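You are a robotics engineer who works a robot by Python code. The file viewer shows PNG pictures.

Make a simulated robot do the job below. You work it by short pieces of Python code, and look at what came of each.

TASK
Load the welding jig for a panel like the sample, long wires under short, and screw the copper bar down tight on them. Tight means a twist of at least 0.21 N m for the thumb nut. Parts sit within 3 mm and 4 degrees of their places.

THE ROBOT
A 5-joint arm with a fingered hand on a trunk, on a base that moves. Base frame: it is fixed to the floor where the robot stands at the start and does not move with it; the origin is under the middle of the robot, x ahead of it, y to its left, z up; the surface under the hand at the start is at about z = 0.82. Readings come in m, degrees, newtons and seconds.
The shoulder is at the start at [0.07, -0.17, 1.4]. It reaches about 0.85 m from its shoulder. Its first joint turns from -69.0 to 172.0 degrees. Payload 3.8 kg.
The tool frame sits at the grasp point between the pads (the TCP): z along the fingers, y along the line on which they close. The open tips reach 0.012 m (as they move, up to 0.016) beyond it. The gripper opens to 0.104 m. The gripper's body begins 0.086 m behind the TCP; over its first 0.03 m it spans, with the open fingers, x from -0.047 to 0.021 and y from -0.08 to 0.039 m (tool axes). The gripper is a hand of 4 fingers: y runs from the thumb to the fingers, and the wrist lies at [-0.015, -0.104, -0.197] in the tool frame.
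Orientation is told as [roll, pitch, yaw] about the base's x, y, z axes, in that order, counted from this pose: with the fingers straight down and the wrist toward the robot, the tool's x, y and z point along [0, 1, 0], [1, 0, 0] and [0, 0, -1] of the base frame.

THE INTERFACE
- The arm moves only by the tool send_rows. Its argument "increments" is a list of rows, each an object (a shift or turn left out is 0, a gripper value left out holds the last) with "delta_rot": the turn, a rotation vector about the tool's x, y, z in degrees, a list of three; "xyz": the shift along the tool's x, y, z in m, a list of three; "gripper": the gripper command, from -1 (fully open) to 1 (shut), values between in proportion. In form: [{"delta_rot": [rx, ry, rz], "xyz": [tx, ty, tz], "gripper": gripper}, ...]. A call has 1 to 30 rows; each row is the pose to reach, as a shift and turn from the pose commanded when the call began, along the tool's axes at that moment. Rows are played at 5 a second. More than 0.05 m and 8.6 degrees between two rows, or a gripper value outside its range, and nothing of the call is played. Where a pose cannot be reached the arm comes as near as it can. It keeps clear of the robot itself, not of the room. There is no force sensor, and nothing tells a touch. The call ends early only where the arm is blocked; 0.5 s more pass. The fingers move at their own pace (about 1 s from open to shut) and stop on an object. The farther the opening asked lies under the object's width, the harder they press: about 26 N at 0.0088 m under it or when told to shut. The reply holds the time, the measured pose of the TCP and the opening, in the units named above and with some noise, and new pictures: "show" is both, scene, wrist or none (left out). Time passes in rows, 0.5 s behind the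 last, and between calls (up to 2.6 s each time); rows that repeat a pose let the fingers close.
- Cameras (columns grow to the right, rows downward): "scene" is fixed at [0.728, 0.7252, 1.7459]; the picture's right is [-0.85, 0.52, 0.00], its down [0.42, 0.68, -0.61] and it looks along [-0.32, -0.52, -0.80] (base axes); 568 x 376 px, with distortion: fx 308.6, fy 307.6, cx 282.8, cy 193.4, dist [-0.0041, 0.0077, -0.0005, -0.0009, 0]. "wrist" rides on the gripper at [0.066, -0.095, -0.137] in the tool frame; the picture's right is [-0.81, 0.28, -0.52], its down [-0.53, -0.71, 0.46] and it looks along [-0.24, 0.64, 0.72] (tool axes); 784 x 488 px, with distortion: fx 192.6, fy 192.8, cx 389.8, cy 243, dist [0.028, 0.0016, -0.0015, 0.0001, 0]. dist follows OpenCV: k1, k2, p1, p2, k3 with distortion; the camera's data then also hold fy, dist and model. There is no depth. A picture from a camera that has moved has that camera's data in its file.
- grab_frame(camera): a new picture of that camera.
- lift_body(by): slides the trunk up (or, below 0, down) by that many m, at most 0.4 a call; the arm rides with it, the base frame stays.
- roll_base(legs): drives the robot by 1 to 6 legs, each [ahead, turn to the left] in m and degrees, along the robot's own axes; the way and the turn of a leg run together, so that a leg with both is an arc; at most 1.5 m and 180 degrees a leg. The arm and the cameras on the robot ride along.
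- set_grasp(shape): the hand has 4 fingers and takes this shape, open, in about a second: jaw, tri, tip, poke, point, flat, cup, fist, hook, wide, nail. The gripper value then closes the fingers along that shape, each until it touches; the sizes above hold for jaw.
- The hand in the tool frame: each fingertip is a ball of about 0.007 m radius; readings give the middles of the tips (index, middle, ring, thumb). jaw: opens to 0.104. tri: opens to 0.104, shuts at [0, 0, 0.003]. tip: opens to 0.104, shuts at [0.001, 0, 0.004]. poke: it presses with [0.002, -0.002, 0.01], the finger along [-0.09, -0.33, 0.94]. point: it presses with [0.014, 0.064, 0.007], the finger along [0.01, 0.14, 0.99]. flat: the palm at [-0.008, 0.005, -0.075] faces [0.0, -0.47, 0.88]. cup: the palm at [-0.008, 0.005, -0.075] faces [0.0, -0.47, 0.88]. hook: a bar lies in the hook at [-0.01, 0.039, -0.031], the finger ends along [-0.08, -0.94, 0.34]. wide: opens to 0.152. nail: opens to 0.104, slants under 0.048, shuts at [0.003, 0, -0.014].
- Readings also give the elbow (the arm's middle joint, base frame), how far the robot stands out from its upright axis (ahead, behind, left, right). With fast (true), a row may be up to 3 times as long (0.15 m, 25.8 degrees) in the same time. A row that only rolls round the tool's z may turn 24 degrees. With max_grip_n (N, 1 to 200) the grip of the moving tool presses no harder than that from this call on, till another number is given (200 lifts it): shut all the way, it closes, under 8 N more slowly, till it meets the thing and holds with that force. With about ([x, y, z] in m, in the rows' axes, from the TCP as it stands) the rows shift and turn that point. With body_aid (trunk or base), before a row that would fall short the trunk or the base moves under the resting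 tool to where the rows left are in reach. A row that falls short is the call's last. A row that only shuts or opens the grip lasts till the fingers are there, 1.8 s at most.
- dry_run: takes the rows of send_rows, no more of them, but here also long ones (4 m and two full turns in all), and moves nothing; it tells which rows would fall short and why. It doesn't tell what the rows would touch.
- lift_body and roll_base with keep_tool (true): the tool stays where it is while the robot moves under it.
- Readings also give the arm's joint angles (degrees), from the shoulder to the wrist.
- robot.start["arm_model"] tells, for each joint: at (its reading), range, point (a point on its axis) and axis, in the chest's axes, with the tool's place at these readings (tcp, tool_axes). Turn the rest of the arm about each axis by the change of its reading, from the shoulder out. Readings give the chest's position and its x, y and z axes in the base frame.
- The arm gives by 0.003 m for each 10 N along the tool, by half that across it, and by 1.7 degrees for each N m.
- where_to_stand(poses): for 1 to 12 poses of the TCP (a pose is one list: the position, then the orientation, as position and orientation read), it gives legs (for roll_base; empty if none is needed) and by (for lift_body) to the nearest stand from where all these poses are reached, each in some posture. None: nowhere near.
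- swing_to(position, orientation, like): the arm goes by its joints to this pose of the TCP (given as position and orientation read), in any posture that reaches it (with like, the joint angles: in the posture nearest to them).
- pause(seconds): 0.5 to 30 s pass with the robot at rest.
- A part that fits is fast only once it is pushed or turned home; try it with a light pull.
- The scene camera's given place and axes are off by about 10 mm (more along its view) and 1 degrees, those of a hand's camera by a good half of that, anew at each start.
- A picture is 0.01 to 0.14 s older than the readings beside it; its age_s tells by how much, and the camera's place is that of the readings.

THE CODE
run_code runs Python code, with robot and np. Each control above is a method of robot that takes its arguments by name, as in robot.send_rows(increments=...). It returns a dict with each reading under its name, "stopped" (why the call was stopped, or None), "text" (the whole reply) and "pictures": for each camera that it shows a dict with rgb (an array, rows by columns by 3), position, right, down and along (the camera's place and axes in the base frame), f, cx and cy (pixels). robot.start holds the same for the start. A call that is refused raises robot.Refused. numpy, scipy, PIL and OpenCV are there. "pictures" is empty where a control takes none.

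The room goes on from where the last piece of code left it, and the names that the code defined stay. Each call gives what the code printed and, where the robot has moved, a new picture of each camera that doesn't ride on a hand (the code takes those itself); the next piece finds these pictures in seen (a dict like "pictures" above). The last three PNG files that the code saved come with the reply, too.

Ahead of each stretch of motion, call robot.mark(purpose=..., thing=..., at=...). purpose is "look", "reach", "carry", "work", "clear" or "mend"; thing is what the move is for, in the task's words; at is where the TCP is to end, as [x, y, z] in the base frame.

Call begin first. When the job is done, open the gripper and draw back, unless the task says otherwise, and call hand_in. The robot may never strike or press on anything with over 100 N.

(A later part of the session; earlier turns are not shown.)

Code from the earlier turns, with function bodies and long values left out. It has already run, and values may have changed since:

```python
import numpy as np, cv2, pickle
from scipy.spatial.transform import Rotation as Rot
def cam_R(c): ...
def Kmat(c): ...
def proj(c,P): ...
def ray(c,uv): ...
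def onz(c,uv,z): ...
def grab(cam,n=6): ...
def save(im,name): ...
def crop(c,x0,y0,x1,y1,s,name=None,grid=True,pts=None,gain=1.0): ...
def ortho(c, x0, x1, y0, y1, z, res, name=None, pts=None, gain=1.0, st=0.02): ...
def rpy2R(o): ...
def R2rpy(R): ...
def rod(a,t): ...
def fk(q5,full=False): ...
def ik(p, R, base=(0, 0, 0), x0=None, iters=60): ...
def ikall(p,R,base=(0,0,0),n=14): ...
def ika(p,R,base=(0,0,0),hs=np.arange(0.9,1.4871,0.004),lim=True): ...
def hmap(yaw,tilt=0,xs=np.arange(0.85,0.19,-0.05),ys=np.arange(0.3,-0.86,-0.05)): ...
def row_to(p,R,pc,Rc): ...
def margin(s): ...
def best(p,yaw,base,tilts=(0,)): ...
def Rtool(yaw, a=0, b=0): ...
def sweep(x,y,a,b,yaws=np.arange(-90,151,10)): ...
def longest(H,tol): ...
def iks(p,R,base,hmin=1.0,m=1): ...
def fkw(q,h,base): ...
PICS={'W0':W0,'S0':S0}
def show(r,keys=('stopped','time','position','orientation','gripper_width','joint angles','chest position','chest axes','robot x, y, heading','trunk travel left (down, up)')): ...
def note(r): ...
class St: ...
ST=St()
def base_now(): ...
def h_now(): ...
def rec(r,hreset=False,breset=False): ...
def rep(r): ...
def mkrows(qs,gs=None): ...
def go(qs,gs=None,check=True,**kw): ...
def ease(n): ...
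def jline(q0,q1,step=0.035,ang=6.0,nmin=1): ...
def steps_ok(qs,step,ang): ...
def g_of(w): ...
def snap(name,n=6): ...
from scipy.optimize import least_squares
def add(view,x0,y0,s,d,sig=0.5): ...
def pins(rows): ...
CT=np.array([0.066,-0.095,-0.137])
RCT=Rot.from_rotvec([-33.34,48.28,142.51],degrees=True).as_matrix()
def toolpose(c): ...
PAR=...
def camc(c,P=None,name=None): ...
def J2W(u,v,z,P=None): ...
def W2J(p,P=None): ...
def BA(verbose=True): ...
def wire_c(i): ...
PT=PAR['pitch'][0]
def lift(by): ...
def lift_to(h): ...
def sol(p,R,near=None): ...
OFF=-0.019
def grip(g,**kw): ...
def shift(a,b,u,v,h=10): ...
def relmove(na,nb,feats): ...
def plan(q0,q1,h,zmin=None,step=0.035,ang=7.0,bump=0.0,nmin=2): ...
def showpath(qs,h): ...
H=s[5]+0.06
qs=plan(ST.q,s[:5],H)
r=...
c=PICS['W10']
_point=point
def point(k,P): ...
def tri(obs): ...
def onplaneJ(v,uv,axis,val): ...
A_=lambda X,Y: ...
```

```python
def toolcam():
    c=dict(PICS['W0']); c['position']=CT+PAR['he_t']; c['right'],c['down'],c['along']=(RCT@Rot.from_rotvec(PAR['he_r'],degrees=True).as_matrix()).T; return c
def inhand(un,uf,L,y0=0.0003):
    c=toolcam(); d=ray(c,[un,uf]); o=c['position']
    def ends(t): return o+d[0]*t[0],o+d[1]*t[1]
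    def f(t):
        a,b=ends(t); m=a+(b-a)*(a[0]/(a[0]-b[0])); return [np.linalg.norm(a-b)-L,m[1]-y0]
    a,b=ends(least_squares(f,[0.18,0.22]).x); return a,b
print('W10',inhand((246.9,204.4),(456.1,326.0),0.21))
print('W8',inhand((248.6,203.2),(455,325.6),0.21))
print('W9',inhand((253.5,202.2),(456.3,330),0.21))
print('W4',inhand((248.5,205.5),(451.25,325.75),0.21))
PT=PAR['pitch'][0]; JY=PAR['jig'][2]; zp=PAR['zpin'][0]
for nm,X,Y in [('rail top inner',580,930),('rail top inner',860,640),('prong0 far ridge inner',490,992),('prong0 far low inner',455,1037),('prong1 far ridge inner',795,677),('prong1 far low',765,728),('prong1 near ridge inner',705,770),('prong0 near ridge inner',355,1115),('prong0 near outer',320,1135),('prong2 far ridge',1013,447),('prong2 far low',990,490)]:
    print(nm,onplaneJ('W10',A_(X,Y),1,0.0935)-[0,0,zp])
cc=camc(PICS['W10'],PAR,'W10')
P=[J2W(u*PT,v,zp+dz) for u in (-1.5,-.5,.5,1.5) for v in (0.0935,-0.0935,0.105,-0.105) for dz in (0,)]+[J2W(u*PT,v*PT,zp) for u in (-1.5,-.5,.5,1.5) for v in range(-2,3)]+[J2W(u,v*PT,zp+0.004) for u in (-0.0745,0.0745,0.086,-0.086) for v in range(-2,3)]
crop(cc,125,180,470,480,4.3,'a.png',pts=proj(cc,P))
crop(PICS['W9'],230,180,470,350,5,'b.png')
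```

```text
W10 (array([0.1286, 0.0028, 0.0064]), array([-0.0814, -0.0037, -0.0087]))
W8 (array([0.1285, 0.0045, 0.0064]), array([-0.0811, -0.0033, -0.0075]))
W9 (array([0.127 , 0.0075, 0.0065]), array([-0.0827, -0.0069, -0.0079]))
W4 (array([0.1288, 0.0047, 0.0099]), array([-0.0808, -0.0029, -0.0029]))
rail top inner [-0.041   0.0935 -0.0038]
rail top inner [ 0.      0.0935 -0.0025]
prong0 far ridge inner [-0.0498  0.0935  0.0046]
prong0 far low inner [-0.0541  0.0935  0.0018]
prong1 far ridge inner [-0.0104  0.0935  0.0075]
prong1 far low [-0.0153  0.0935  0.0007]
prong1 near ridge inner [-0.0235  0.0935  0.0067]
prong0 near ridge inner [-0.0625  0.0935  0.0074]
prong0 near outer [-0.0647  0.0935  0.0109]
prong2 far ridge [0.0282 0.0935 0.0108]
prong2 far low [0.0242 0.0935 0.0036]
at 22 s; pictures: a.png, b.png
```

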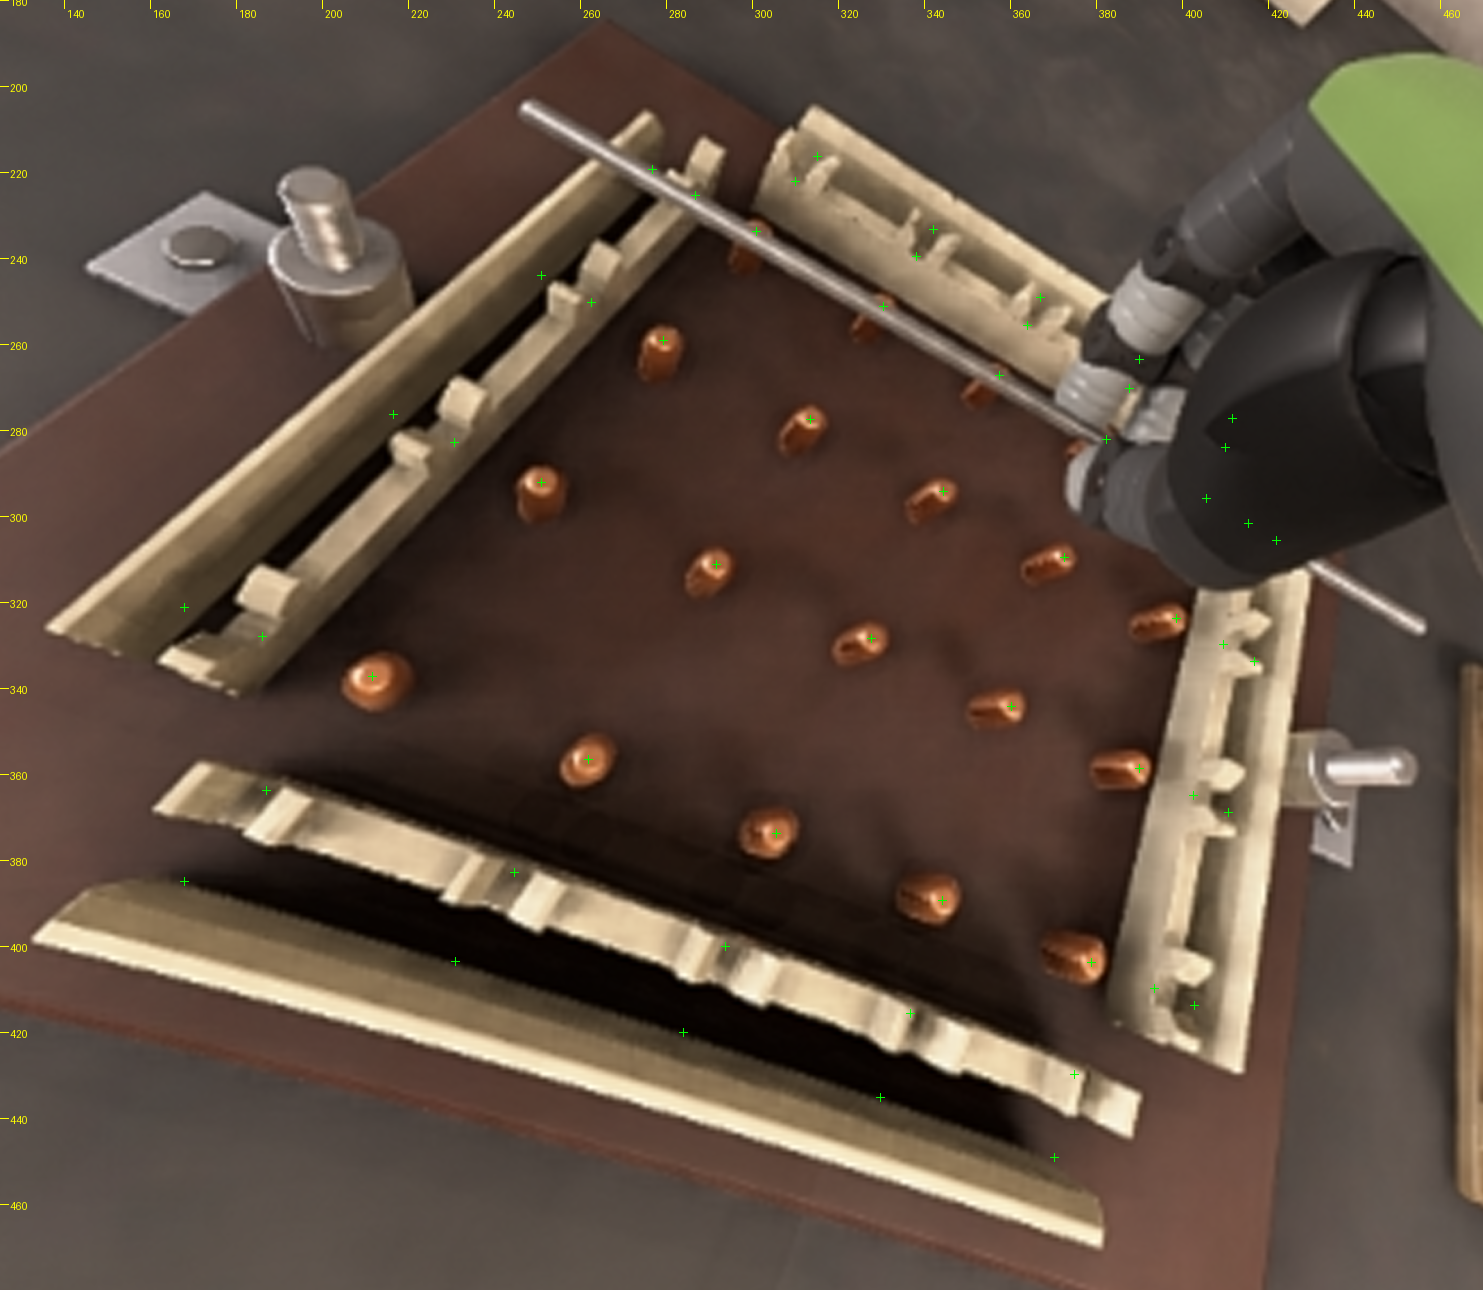

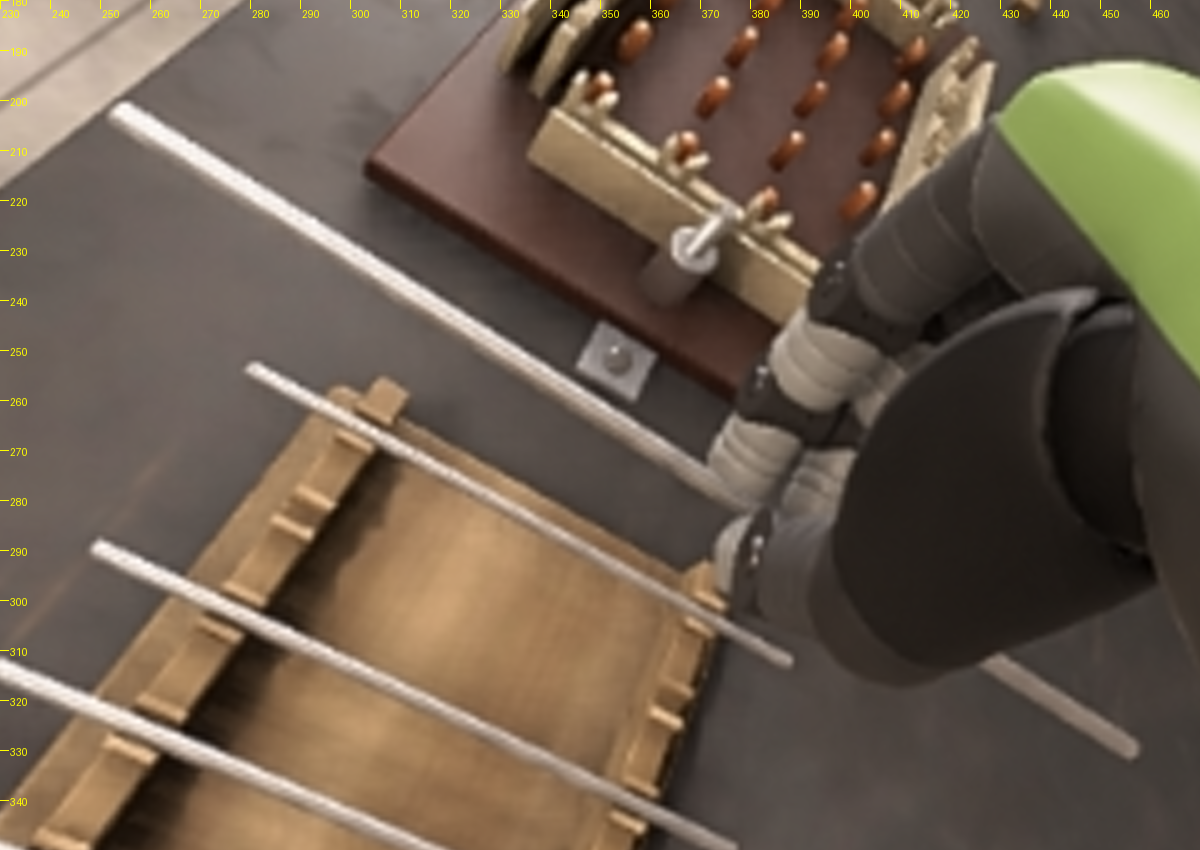

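```python
def ontool(uv,axis,val):
    c=toolcam(); d=ray(c,uv)[0]; o=c['position']; return o+d*(val-o[axis])/d[axis]
def find_end(c,uv0,uv1,rad=7):
    # refine a wire end near uv0; uv1 is a point further along the wire
    g=c['rgb'].astype(np.float32); g=g.min(2)*1.0
    uv0=np.array(uv0,float); d=np.array(uv1,float)-uv0; d/=np.linalg.norm(d); n=np.array([-d[1],d[0]])
    return uv0
for nm,un,uf in [('W8',(248.6,203.2),(455,325.6)),('W10',(246.9,204.4),(456.1,326.0))]:
    a,b=ontool(un,2,-0.003),ontool(uf,2,-0.003); print(nm,a,b,np.linalg.norm(a-b))
    a,b=ontool(un,0,0.1245),ontool(uf,0,-0.0855); print('   by x',a,b)
for nm in ('W4','W8'):
    p,R=camc(PICS[nm],PAR,nm)['tool']; print(nm,[R.T@(np.r_[PAR['w2'+e],PAR['zw']]-p) for e in 'nf'])
p,R=camc(PICS['W10'],PAR,'W10')['tool']; print(W2J(p),R2rpy(R))
for e in [ontool((246.9,204.4),2,-0.003),ontool((456.1,326.0),2,-0.003)]: print(W2J(p+R@e))
```

```text
W8 [ 0.1244 -0.001  -0.003 ] [-0.0857 -0.0007 -0.003 ] 0.21001659330485653
   by x [ 0.1245 -0.0008 -0.0027] [-0.0855 -0.0008 -0.0032]
W10 [ 0.1244 -0.0026 -0.003 ] [-0.0872 -0.0004 -0.003 ] 0.2115796650007045
   by x [ 0.1245 -0.0025 -0.0028] [-0.0855 -0.0014 -0.0046]
W4 [array([0.1253, 0.    , 0.0018]), array([-0.085 , -0.0002,  0.0012])]
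W8 [array([ 0.1255, -0.0008, -0.0036]), array([-0.0847, -0.0008, -0.0036])]
[ 0.02   -0.0174  0.9136] [ 0.0453 -0.3052 -7.1579]
[0.0175 0.107  0.9167]
[ 0.0196 -0.1045  0.9166]
at 22 s; pictures: none, as the robot has not moved
```

```python
def nudge(du=0,dv=0,dyaw=0,dz=0,dw=None,g=None):
    # shift the commanded pose in jig axes; returns the trunk height at which the TCP keeps its height (+dz)
    B=base_now(); h=h_now(); p,R=fkw(ST.q,h,B)
    d=J2W(du,dv,0)-J2W(0,0,0) if dw is None else np.array(dw)
    x,e=ik(p+d+[0,0,dz],rod([0,0,1],np.radians(dyaw))@R,B,np.r_[ST.q,h]); assert e<1e-4,e
    r=go([(ST.q+x[:5])/2,x[:5]],None if g is None else [g,g]); return x[5]
hh=nudge(0.0008,-0.0016,-0.4,dz=0.866-0.9136)
r=lift_to(hh); c=snap('W11'); cc=camc(c)
p,R=cc['tool']; print(W2J(p))
crop(cc,220,150,480,380,5.5,'a.png',pts=proj(cc,[J2W(0.5*PT,v,p[2]+0.003) for v in (0.105,-0.105)]))
```

```text
t 22.5 stop None pos [0.5159, -0.0398, 0.9135] ori [-0.1, -0.2, -7.6] w 0.0017 h 1.4553
   meas-cmd mm [ 0.3 -1.6  0.9] deg [-0.13 -0.18 -0.16] dq [-0.46  0.23  0.83 -0.46  0.45]
t 23.7 stop None pos [0.5175, -0.038, 0.8678] ori [0.0, 0.1, -7.6] w 0.0027 h 1.4107
   meas-cmd mm [1.9 0.2 0.7] deg [ 0.01  0.1  -0.16] dq [ 0.24  0.03 -0.57  0.44  0.05]
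[ 0.0225 -0.0181  0.8676]
at 24 s; pictures: scene, a.png
```

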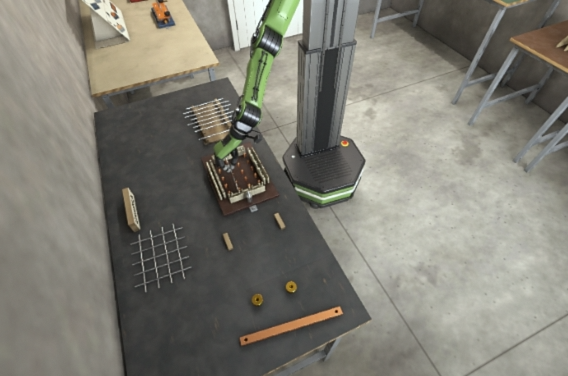

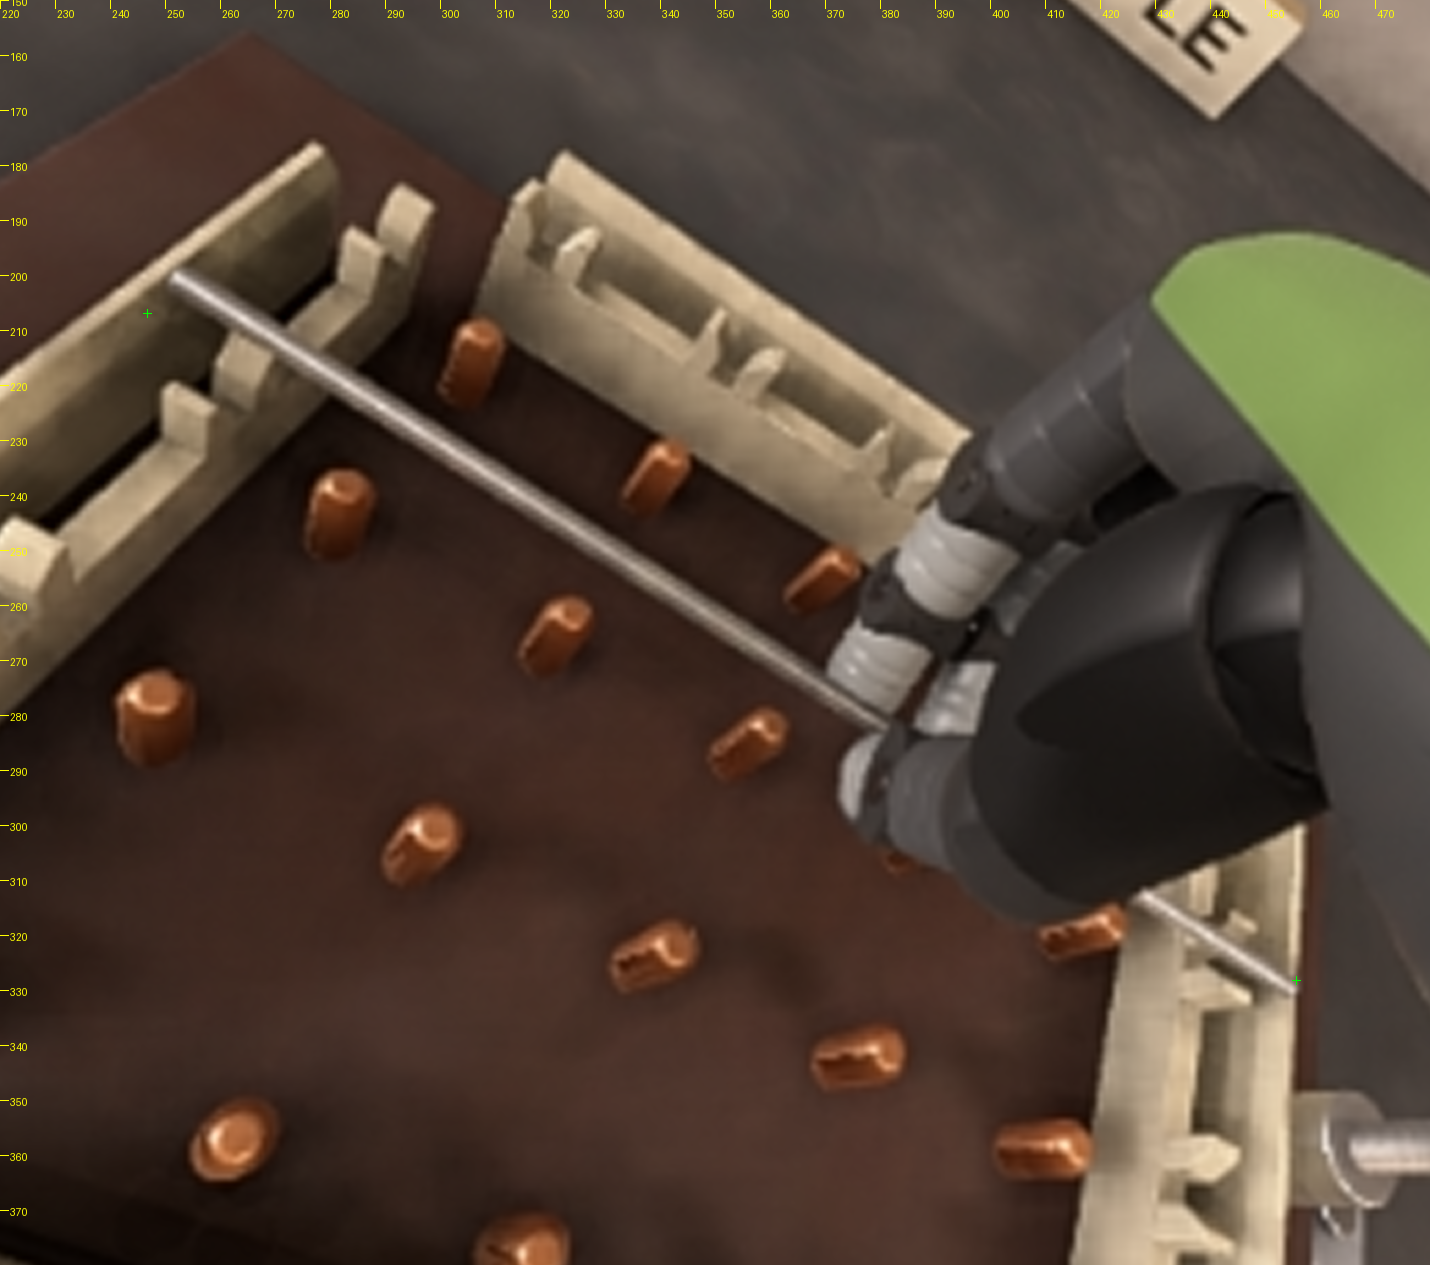

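```python
def wait(t=0.5):
    r=robot.pause(seconds=t); rec(r); rep(r); return r
r=wait(); print(r['fingertips']); c=snap('W12'); cc=camc(c)
p,R=cc['tool']; print(W2J(p))
crop(cc,220,150,480,380,5.5,'a.png',pts=proj(cc,[J2W(0.5*PT,v,p[2]+0.003) for v in (0.105,-0.105)]+[J2W(u*PT,v*PT,zp) for u in (-1.5,-.5,.5,1.5) for v in range(-2,3)]))
```

```text
t 24.2 stop None pos [0.5171, -0.0394, 0.8663] ori [0.0, 0.1, -7.6] w 0.0027 h 1.4107
   meas-cmd mm [ 1.4 -1.2 -0.8] deg [ 0.01  0.1  -0.16] dq [ 0.04  0.03 -0.27  0.24  0.15]
[[0.0091, 0.0073, 0.0042], [-0.009, 0.0073, 0.0032], [-0.0248, -0.0039, -0.0664], [0.0, -0.0062, 0.0016]]
[ 0.0217 -0.0187  0.866 ]
at 24 s; pictures: scene, a.png
```

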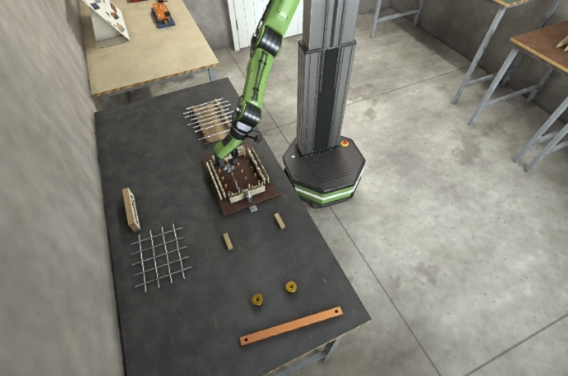

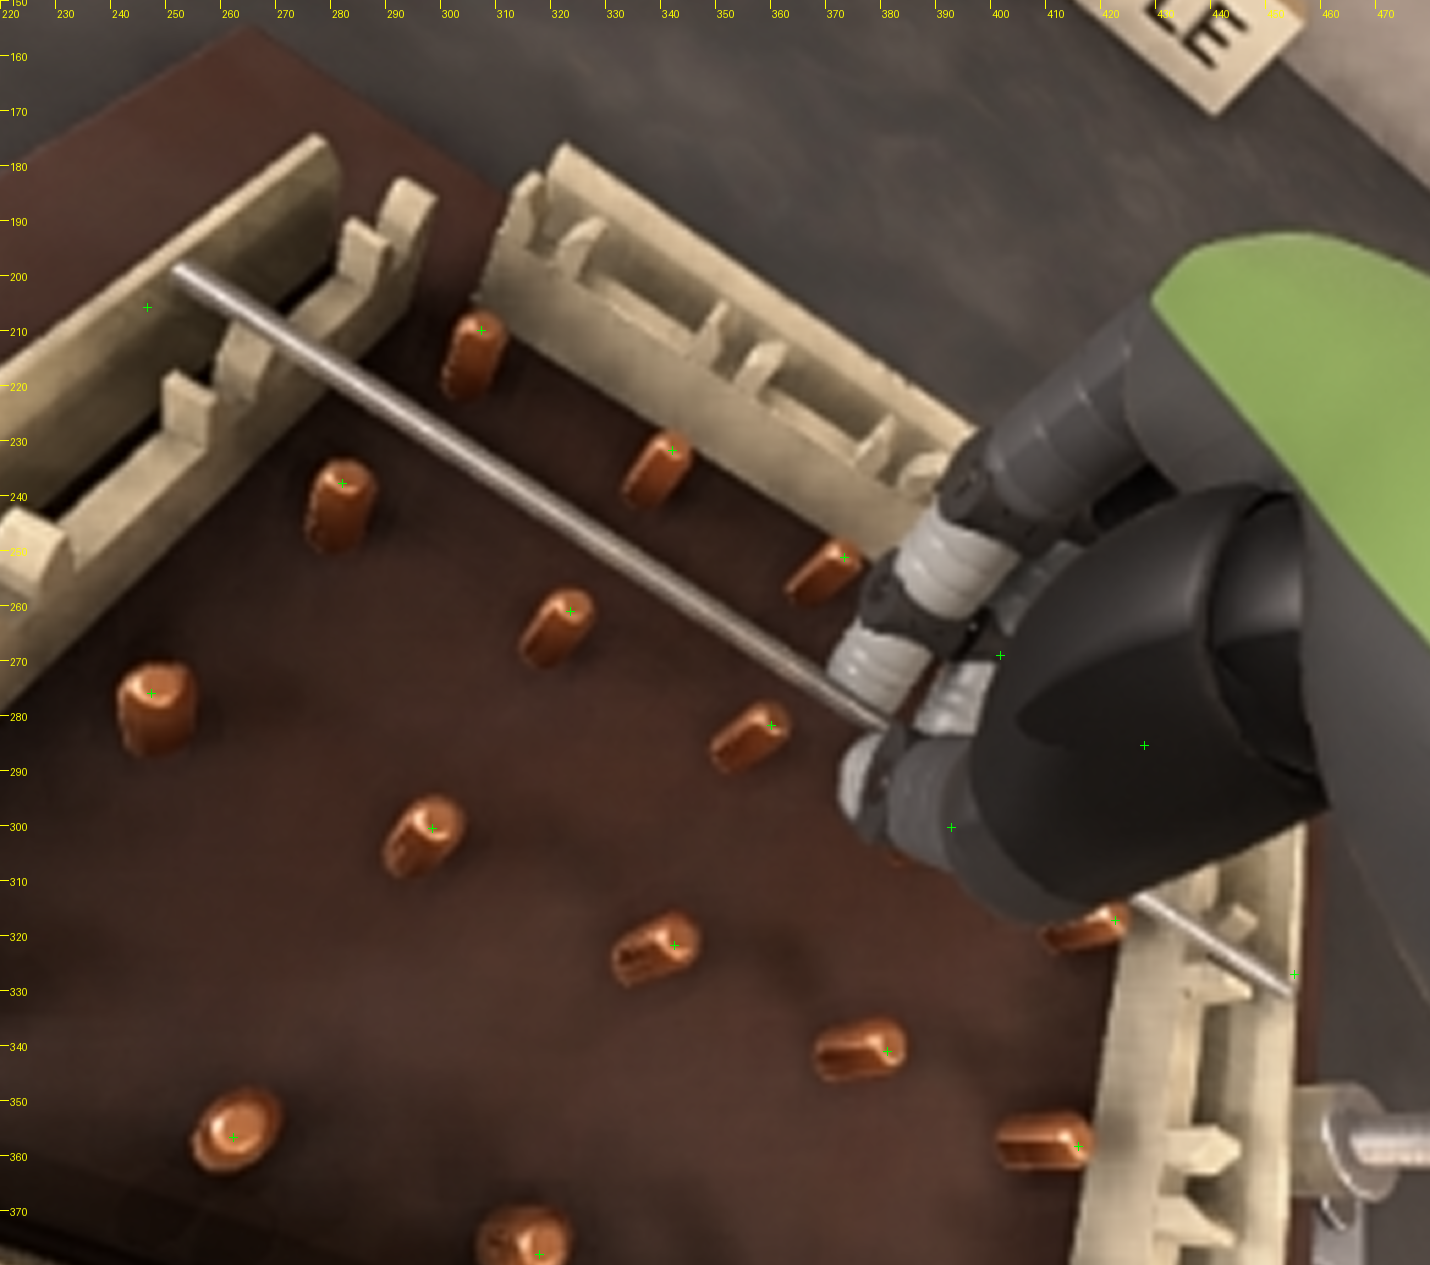

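```python
hh=nudge(-0.0003,0,2.2,dz=0.853-0.8665)
c=snap('W13'); cc=camc(c); p,R=cc['tool']; print(W2J(p))
crop(cc,220,150,480,380,4,'a.png',pts=proj(cc,[J2W(0.5*PT,v,p[2]+0.003) for v in (0.105,-0.105)]))
r=lift_to(hh); c=snap('W14'); cc=camc(c)
p,R=cc['tool']; print(W2J(p))
crop(cc,220,150,480,380,5.5,'b.png',pts=proj(cc,[J2W(0.5*PT,v,zp+0.002) for v in (0.105,-0.105)]))
```

```text
t 25.0 stop None pos [0.5169, -0.0396, 0.8581] ori [0.1, 0.1, -5.3] w 0.003 h 1.4107
   meas-cmd mm [ 1.5 -1.4 -0.6] deg [ 0.11  0.09 -0.06] dq [ 0.29  0.02 -0.79  0.62 -0.08]
[ 0.0214 -0.0193  0.8581]
t 25.9 stop None pos [0.5153, -0.0391, 0.8531] ori [0.1, 0.1, -5.3] w 0.0026 h 1.4063
   meas-cmd mm [ 0.  -1.  -1.2] deg [ 0.11  0.09 -0.06] dq [ 0.19 -0.08 -0.89  0.72  0.02]
[ 0.0204 -0.0195  0.8528]
at 26 s; pictures: scene, a.png, b.png
```

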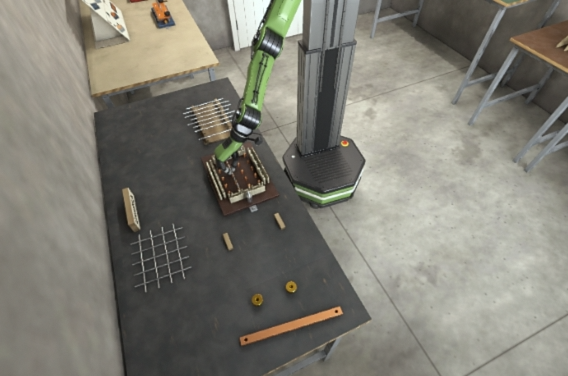

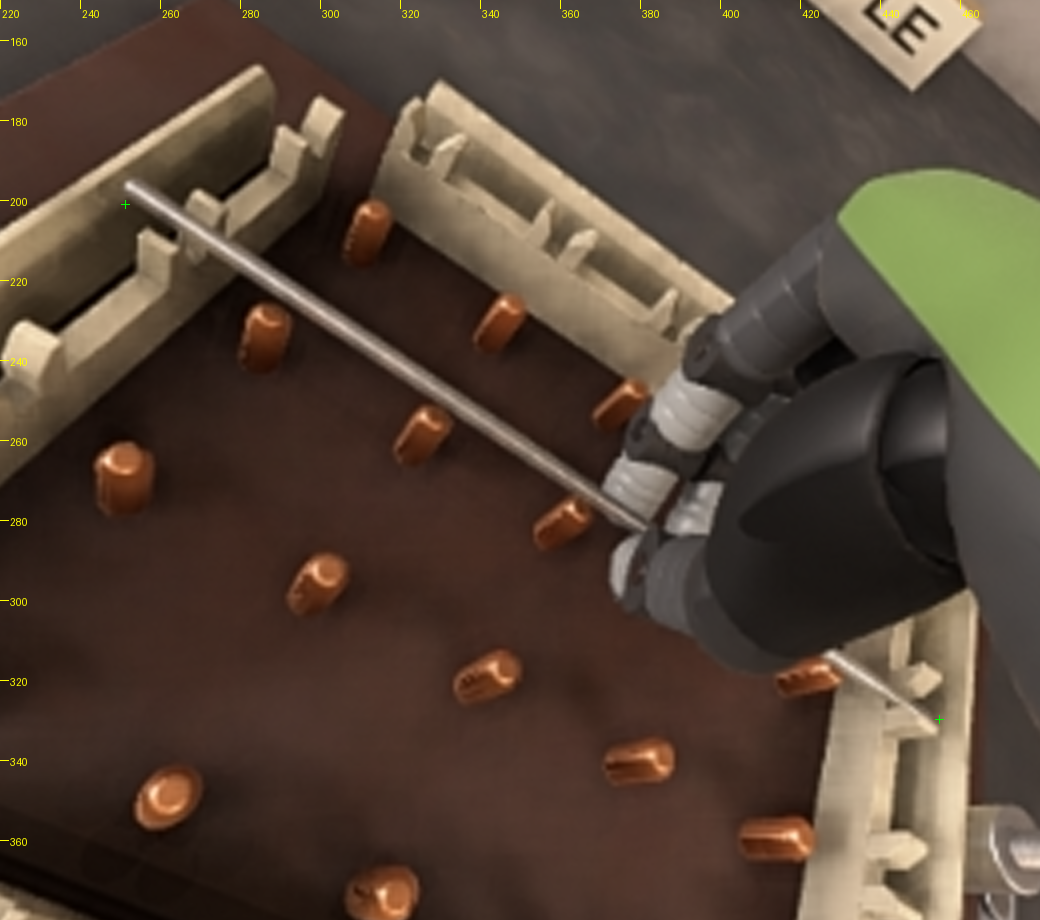

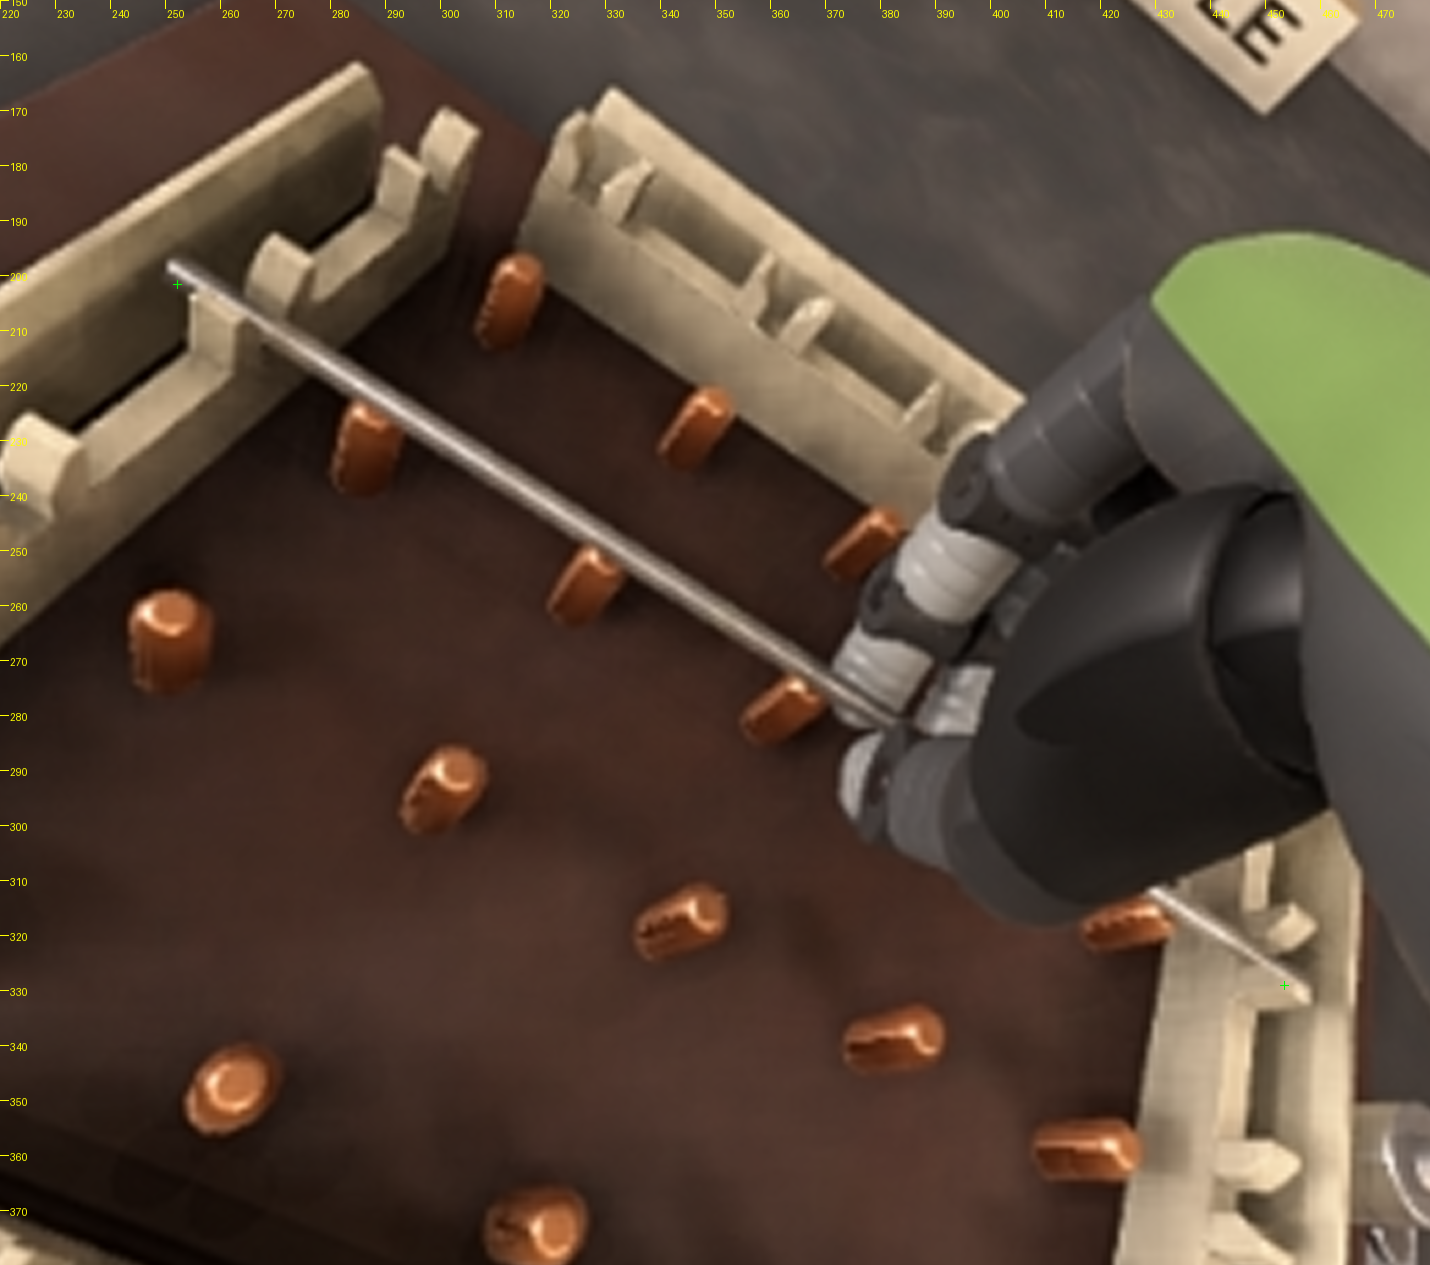

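```python
robot.mark(purpose='clear',thing='long wire',at=J2W(0.5*PT,OFF,0.91).tolist())
r=grip(g_of(0.0095)); c=snap('W15'); crop(c,220,150,480,380,4,'a.png')
r=lift_to(1.458); c=snap('W16'); cc=camc(c)
crop(cc,125,180,470,480,4.3,'b.png',pts=proj(cc,[J2W(0.5*PT,v,zp+0.002) for v in (0.105,-0.105)]))
```

```text
t 26.9 stop None pos [0.5169, -0.0395, 0.8538] ori [0.1, 0.0, -5.4] w 0.0071 h 1.4063
   meas-cmd mm [ 1.7 -1.4 -0.5] deg [ 0.1  -0.01 -0.16] dq [ 0.29  0.02 -0.99  0.72 -0.08]
   tips [[0.0078, 0.0091, 0.003], [-0.0088, 0.0096, 0.003], [-0.0248, -0.0039, -0.0664], [0.0002, -0.0108, 0.0033]]
t 28.1 stop None pos [0.5171, -0.0396, 0.9053] ori [0.0, -0.1, -5.4] w 0.0105 h 1.4558
   meas-cmd mm [ 1.9 -1.5  1.5] deg [-0.01 -0.1  -0.16] dq [-0.11  0.12  0.01  0.02  0.22]
at 28 s; pictures: scene, a.png, b.png
```

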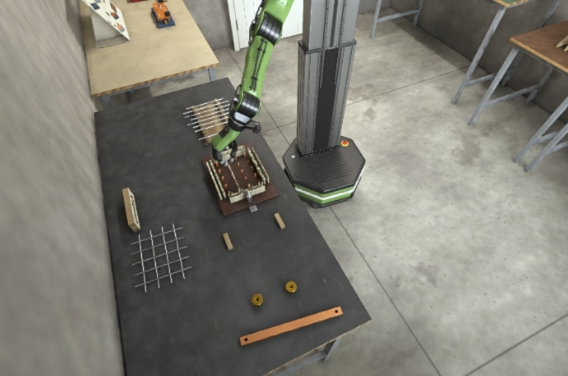

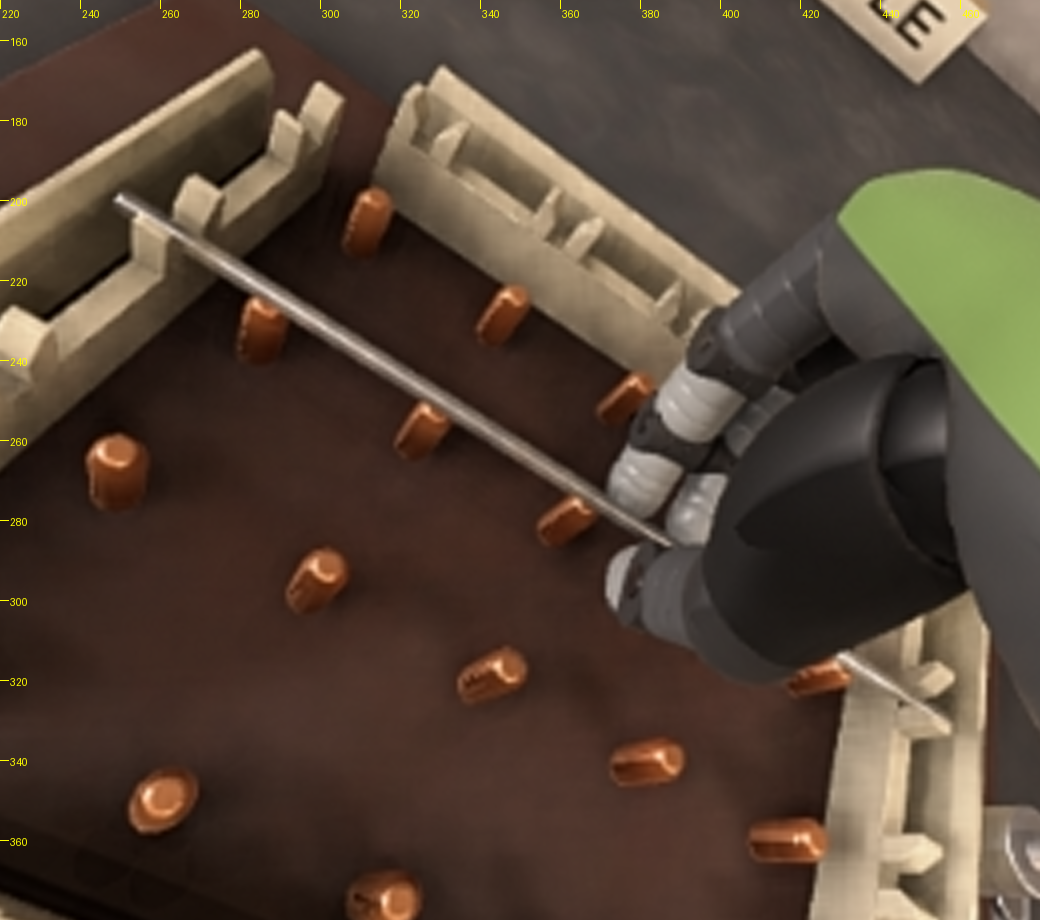

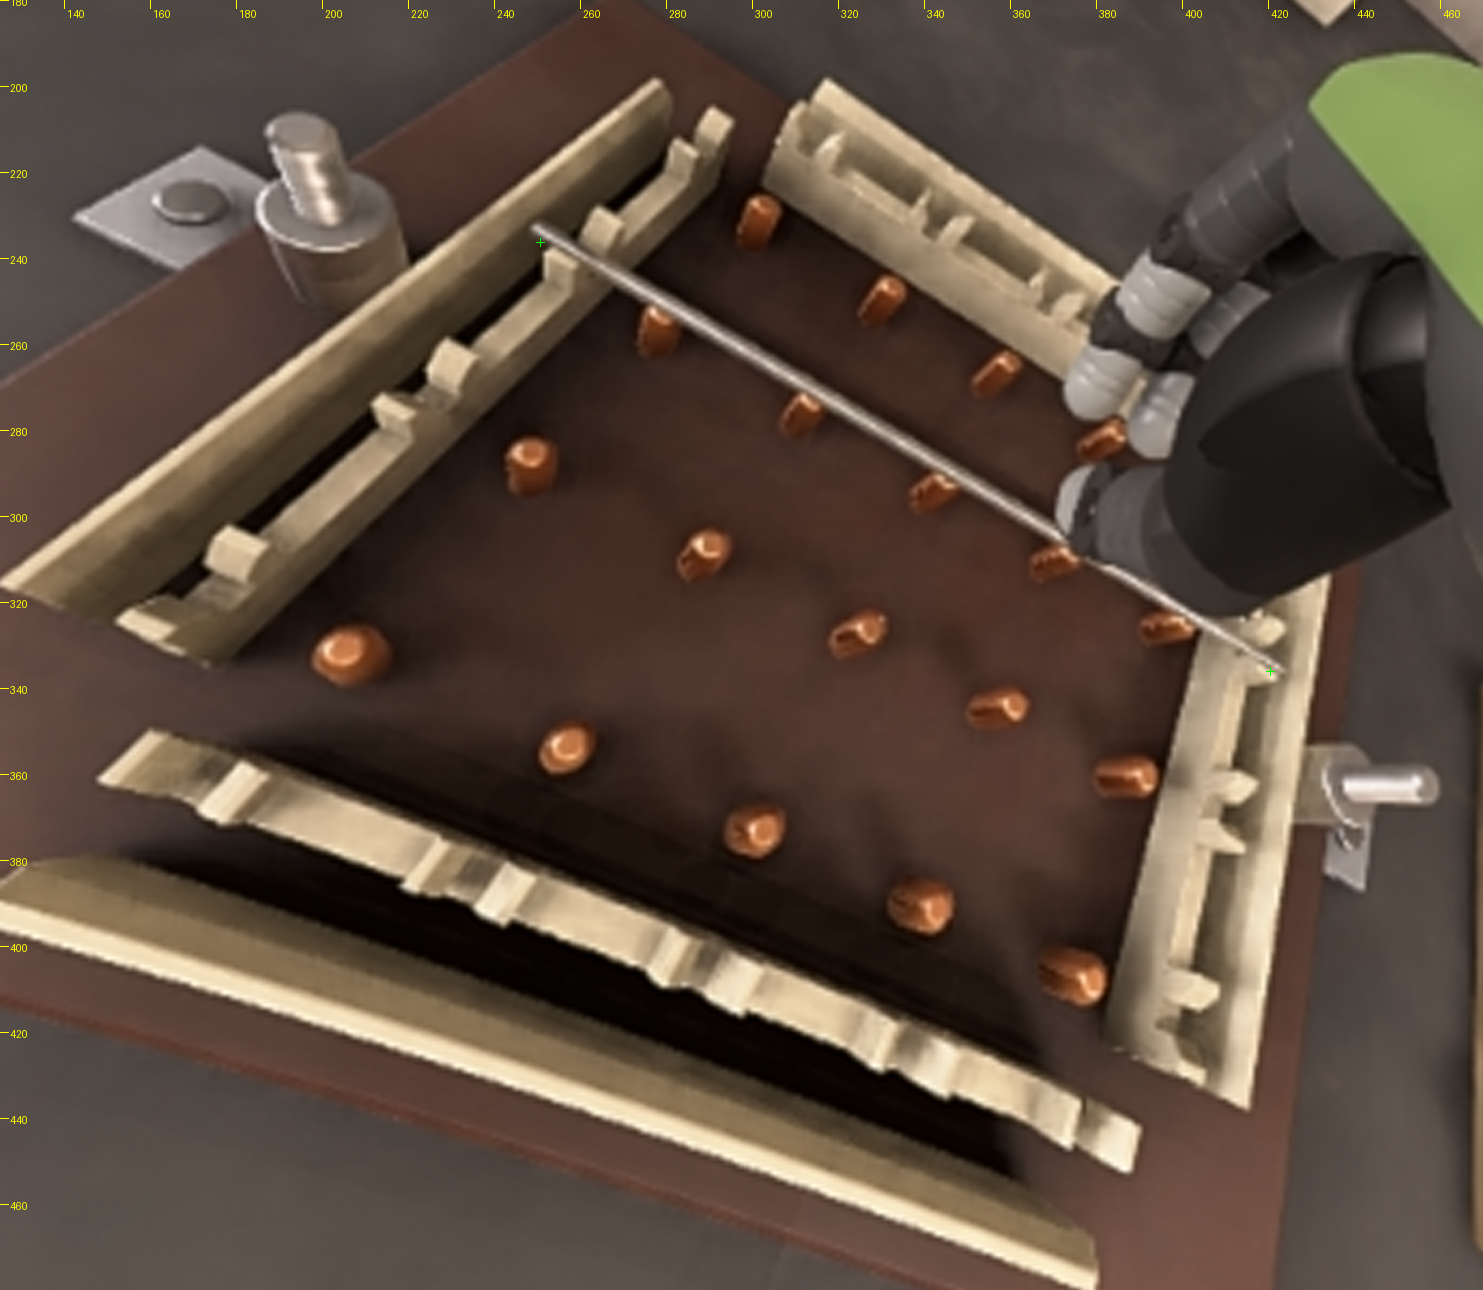

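```python
def autopins(name,tol=3.5):
    pass
print(W2J(tri([('W15',(249.25,199.25)),('W16',(249,232.8))]))-[0,0,zp],W2J(tri([('W15',(457.5,332)),('W16',(423.6,335.8))]))-[0,0,zp])
print(onplaneJ('W16',(249,232.8),0,0.5*PT)-[0,0,zp],onplaneJ('W16',(423.6,335.8),0,0.5*PT)-[0,0,zp])
crop(PICS['W15'],235,155,345,250,13,'a.png',gain=1.2)
crop(PICS['W15'],300,155,410,260,13,'b.png',gain=1.1)
crop(PICS['W15'],395,285,495,400,12,'c.png',gain=1.0)
```

```text
[0.0212 0.108  0.0027] [ 0.0196 -0.1074  0.0049]
[0.0191 0.1065 0.0074] [ 0.0191 -0.1052  0.0075]
at 28 s; pictures: a.png, b.png, c.png
```

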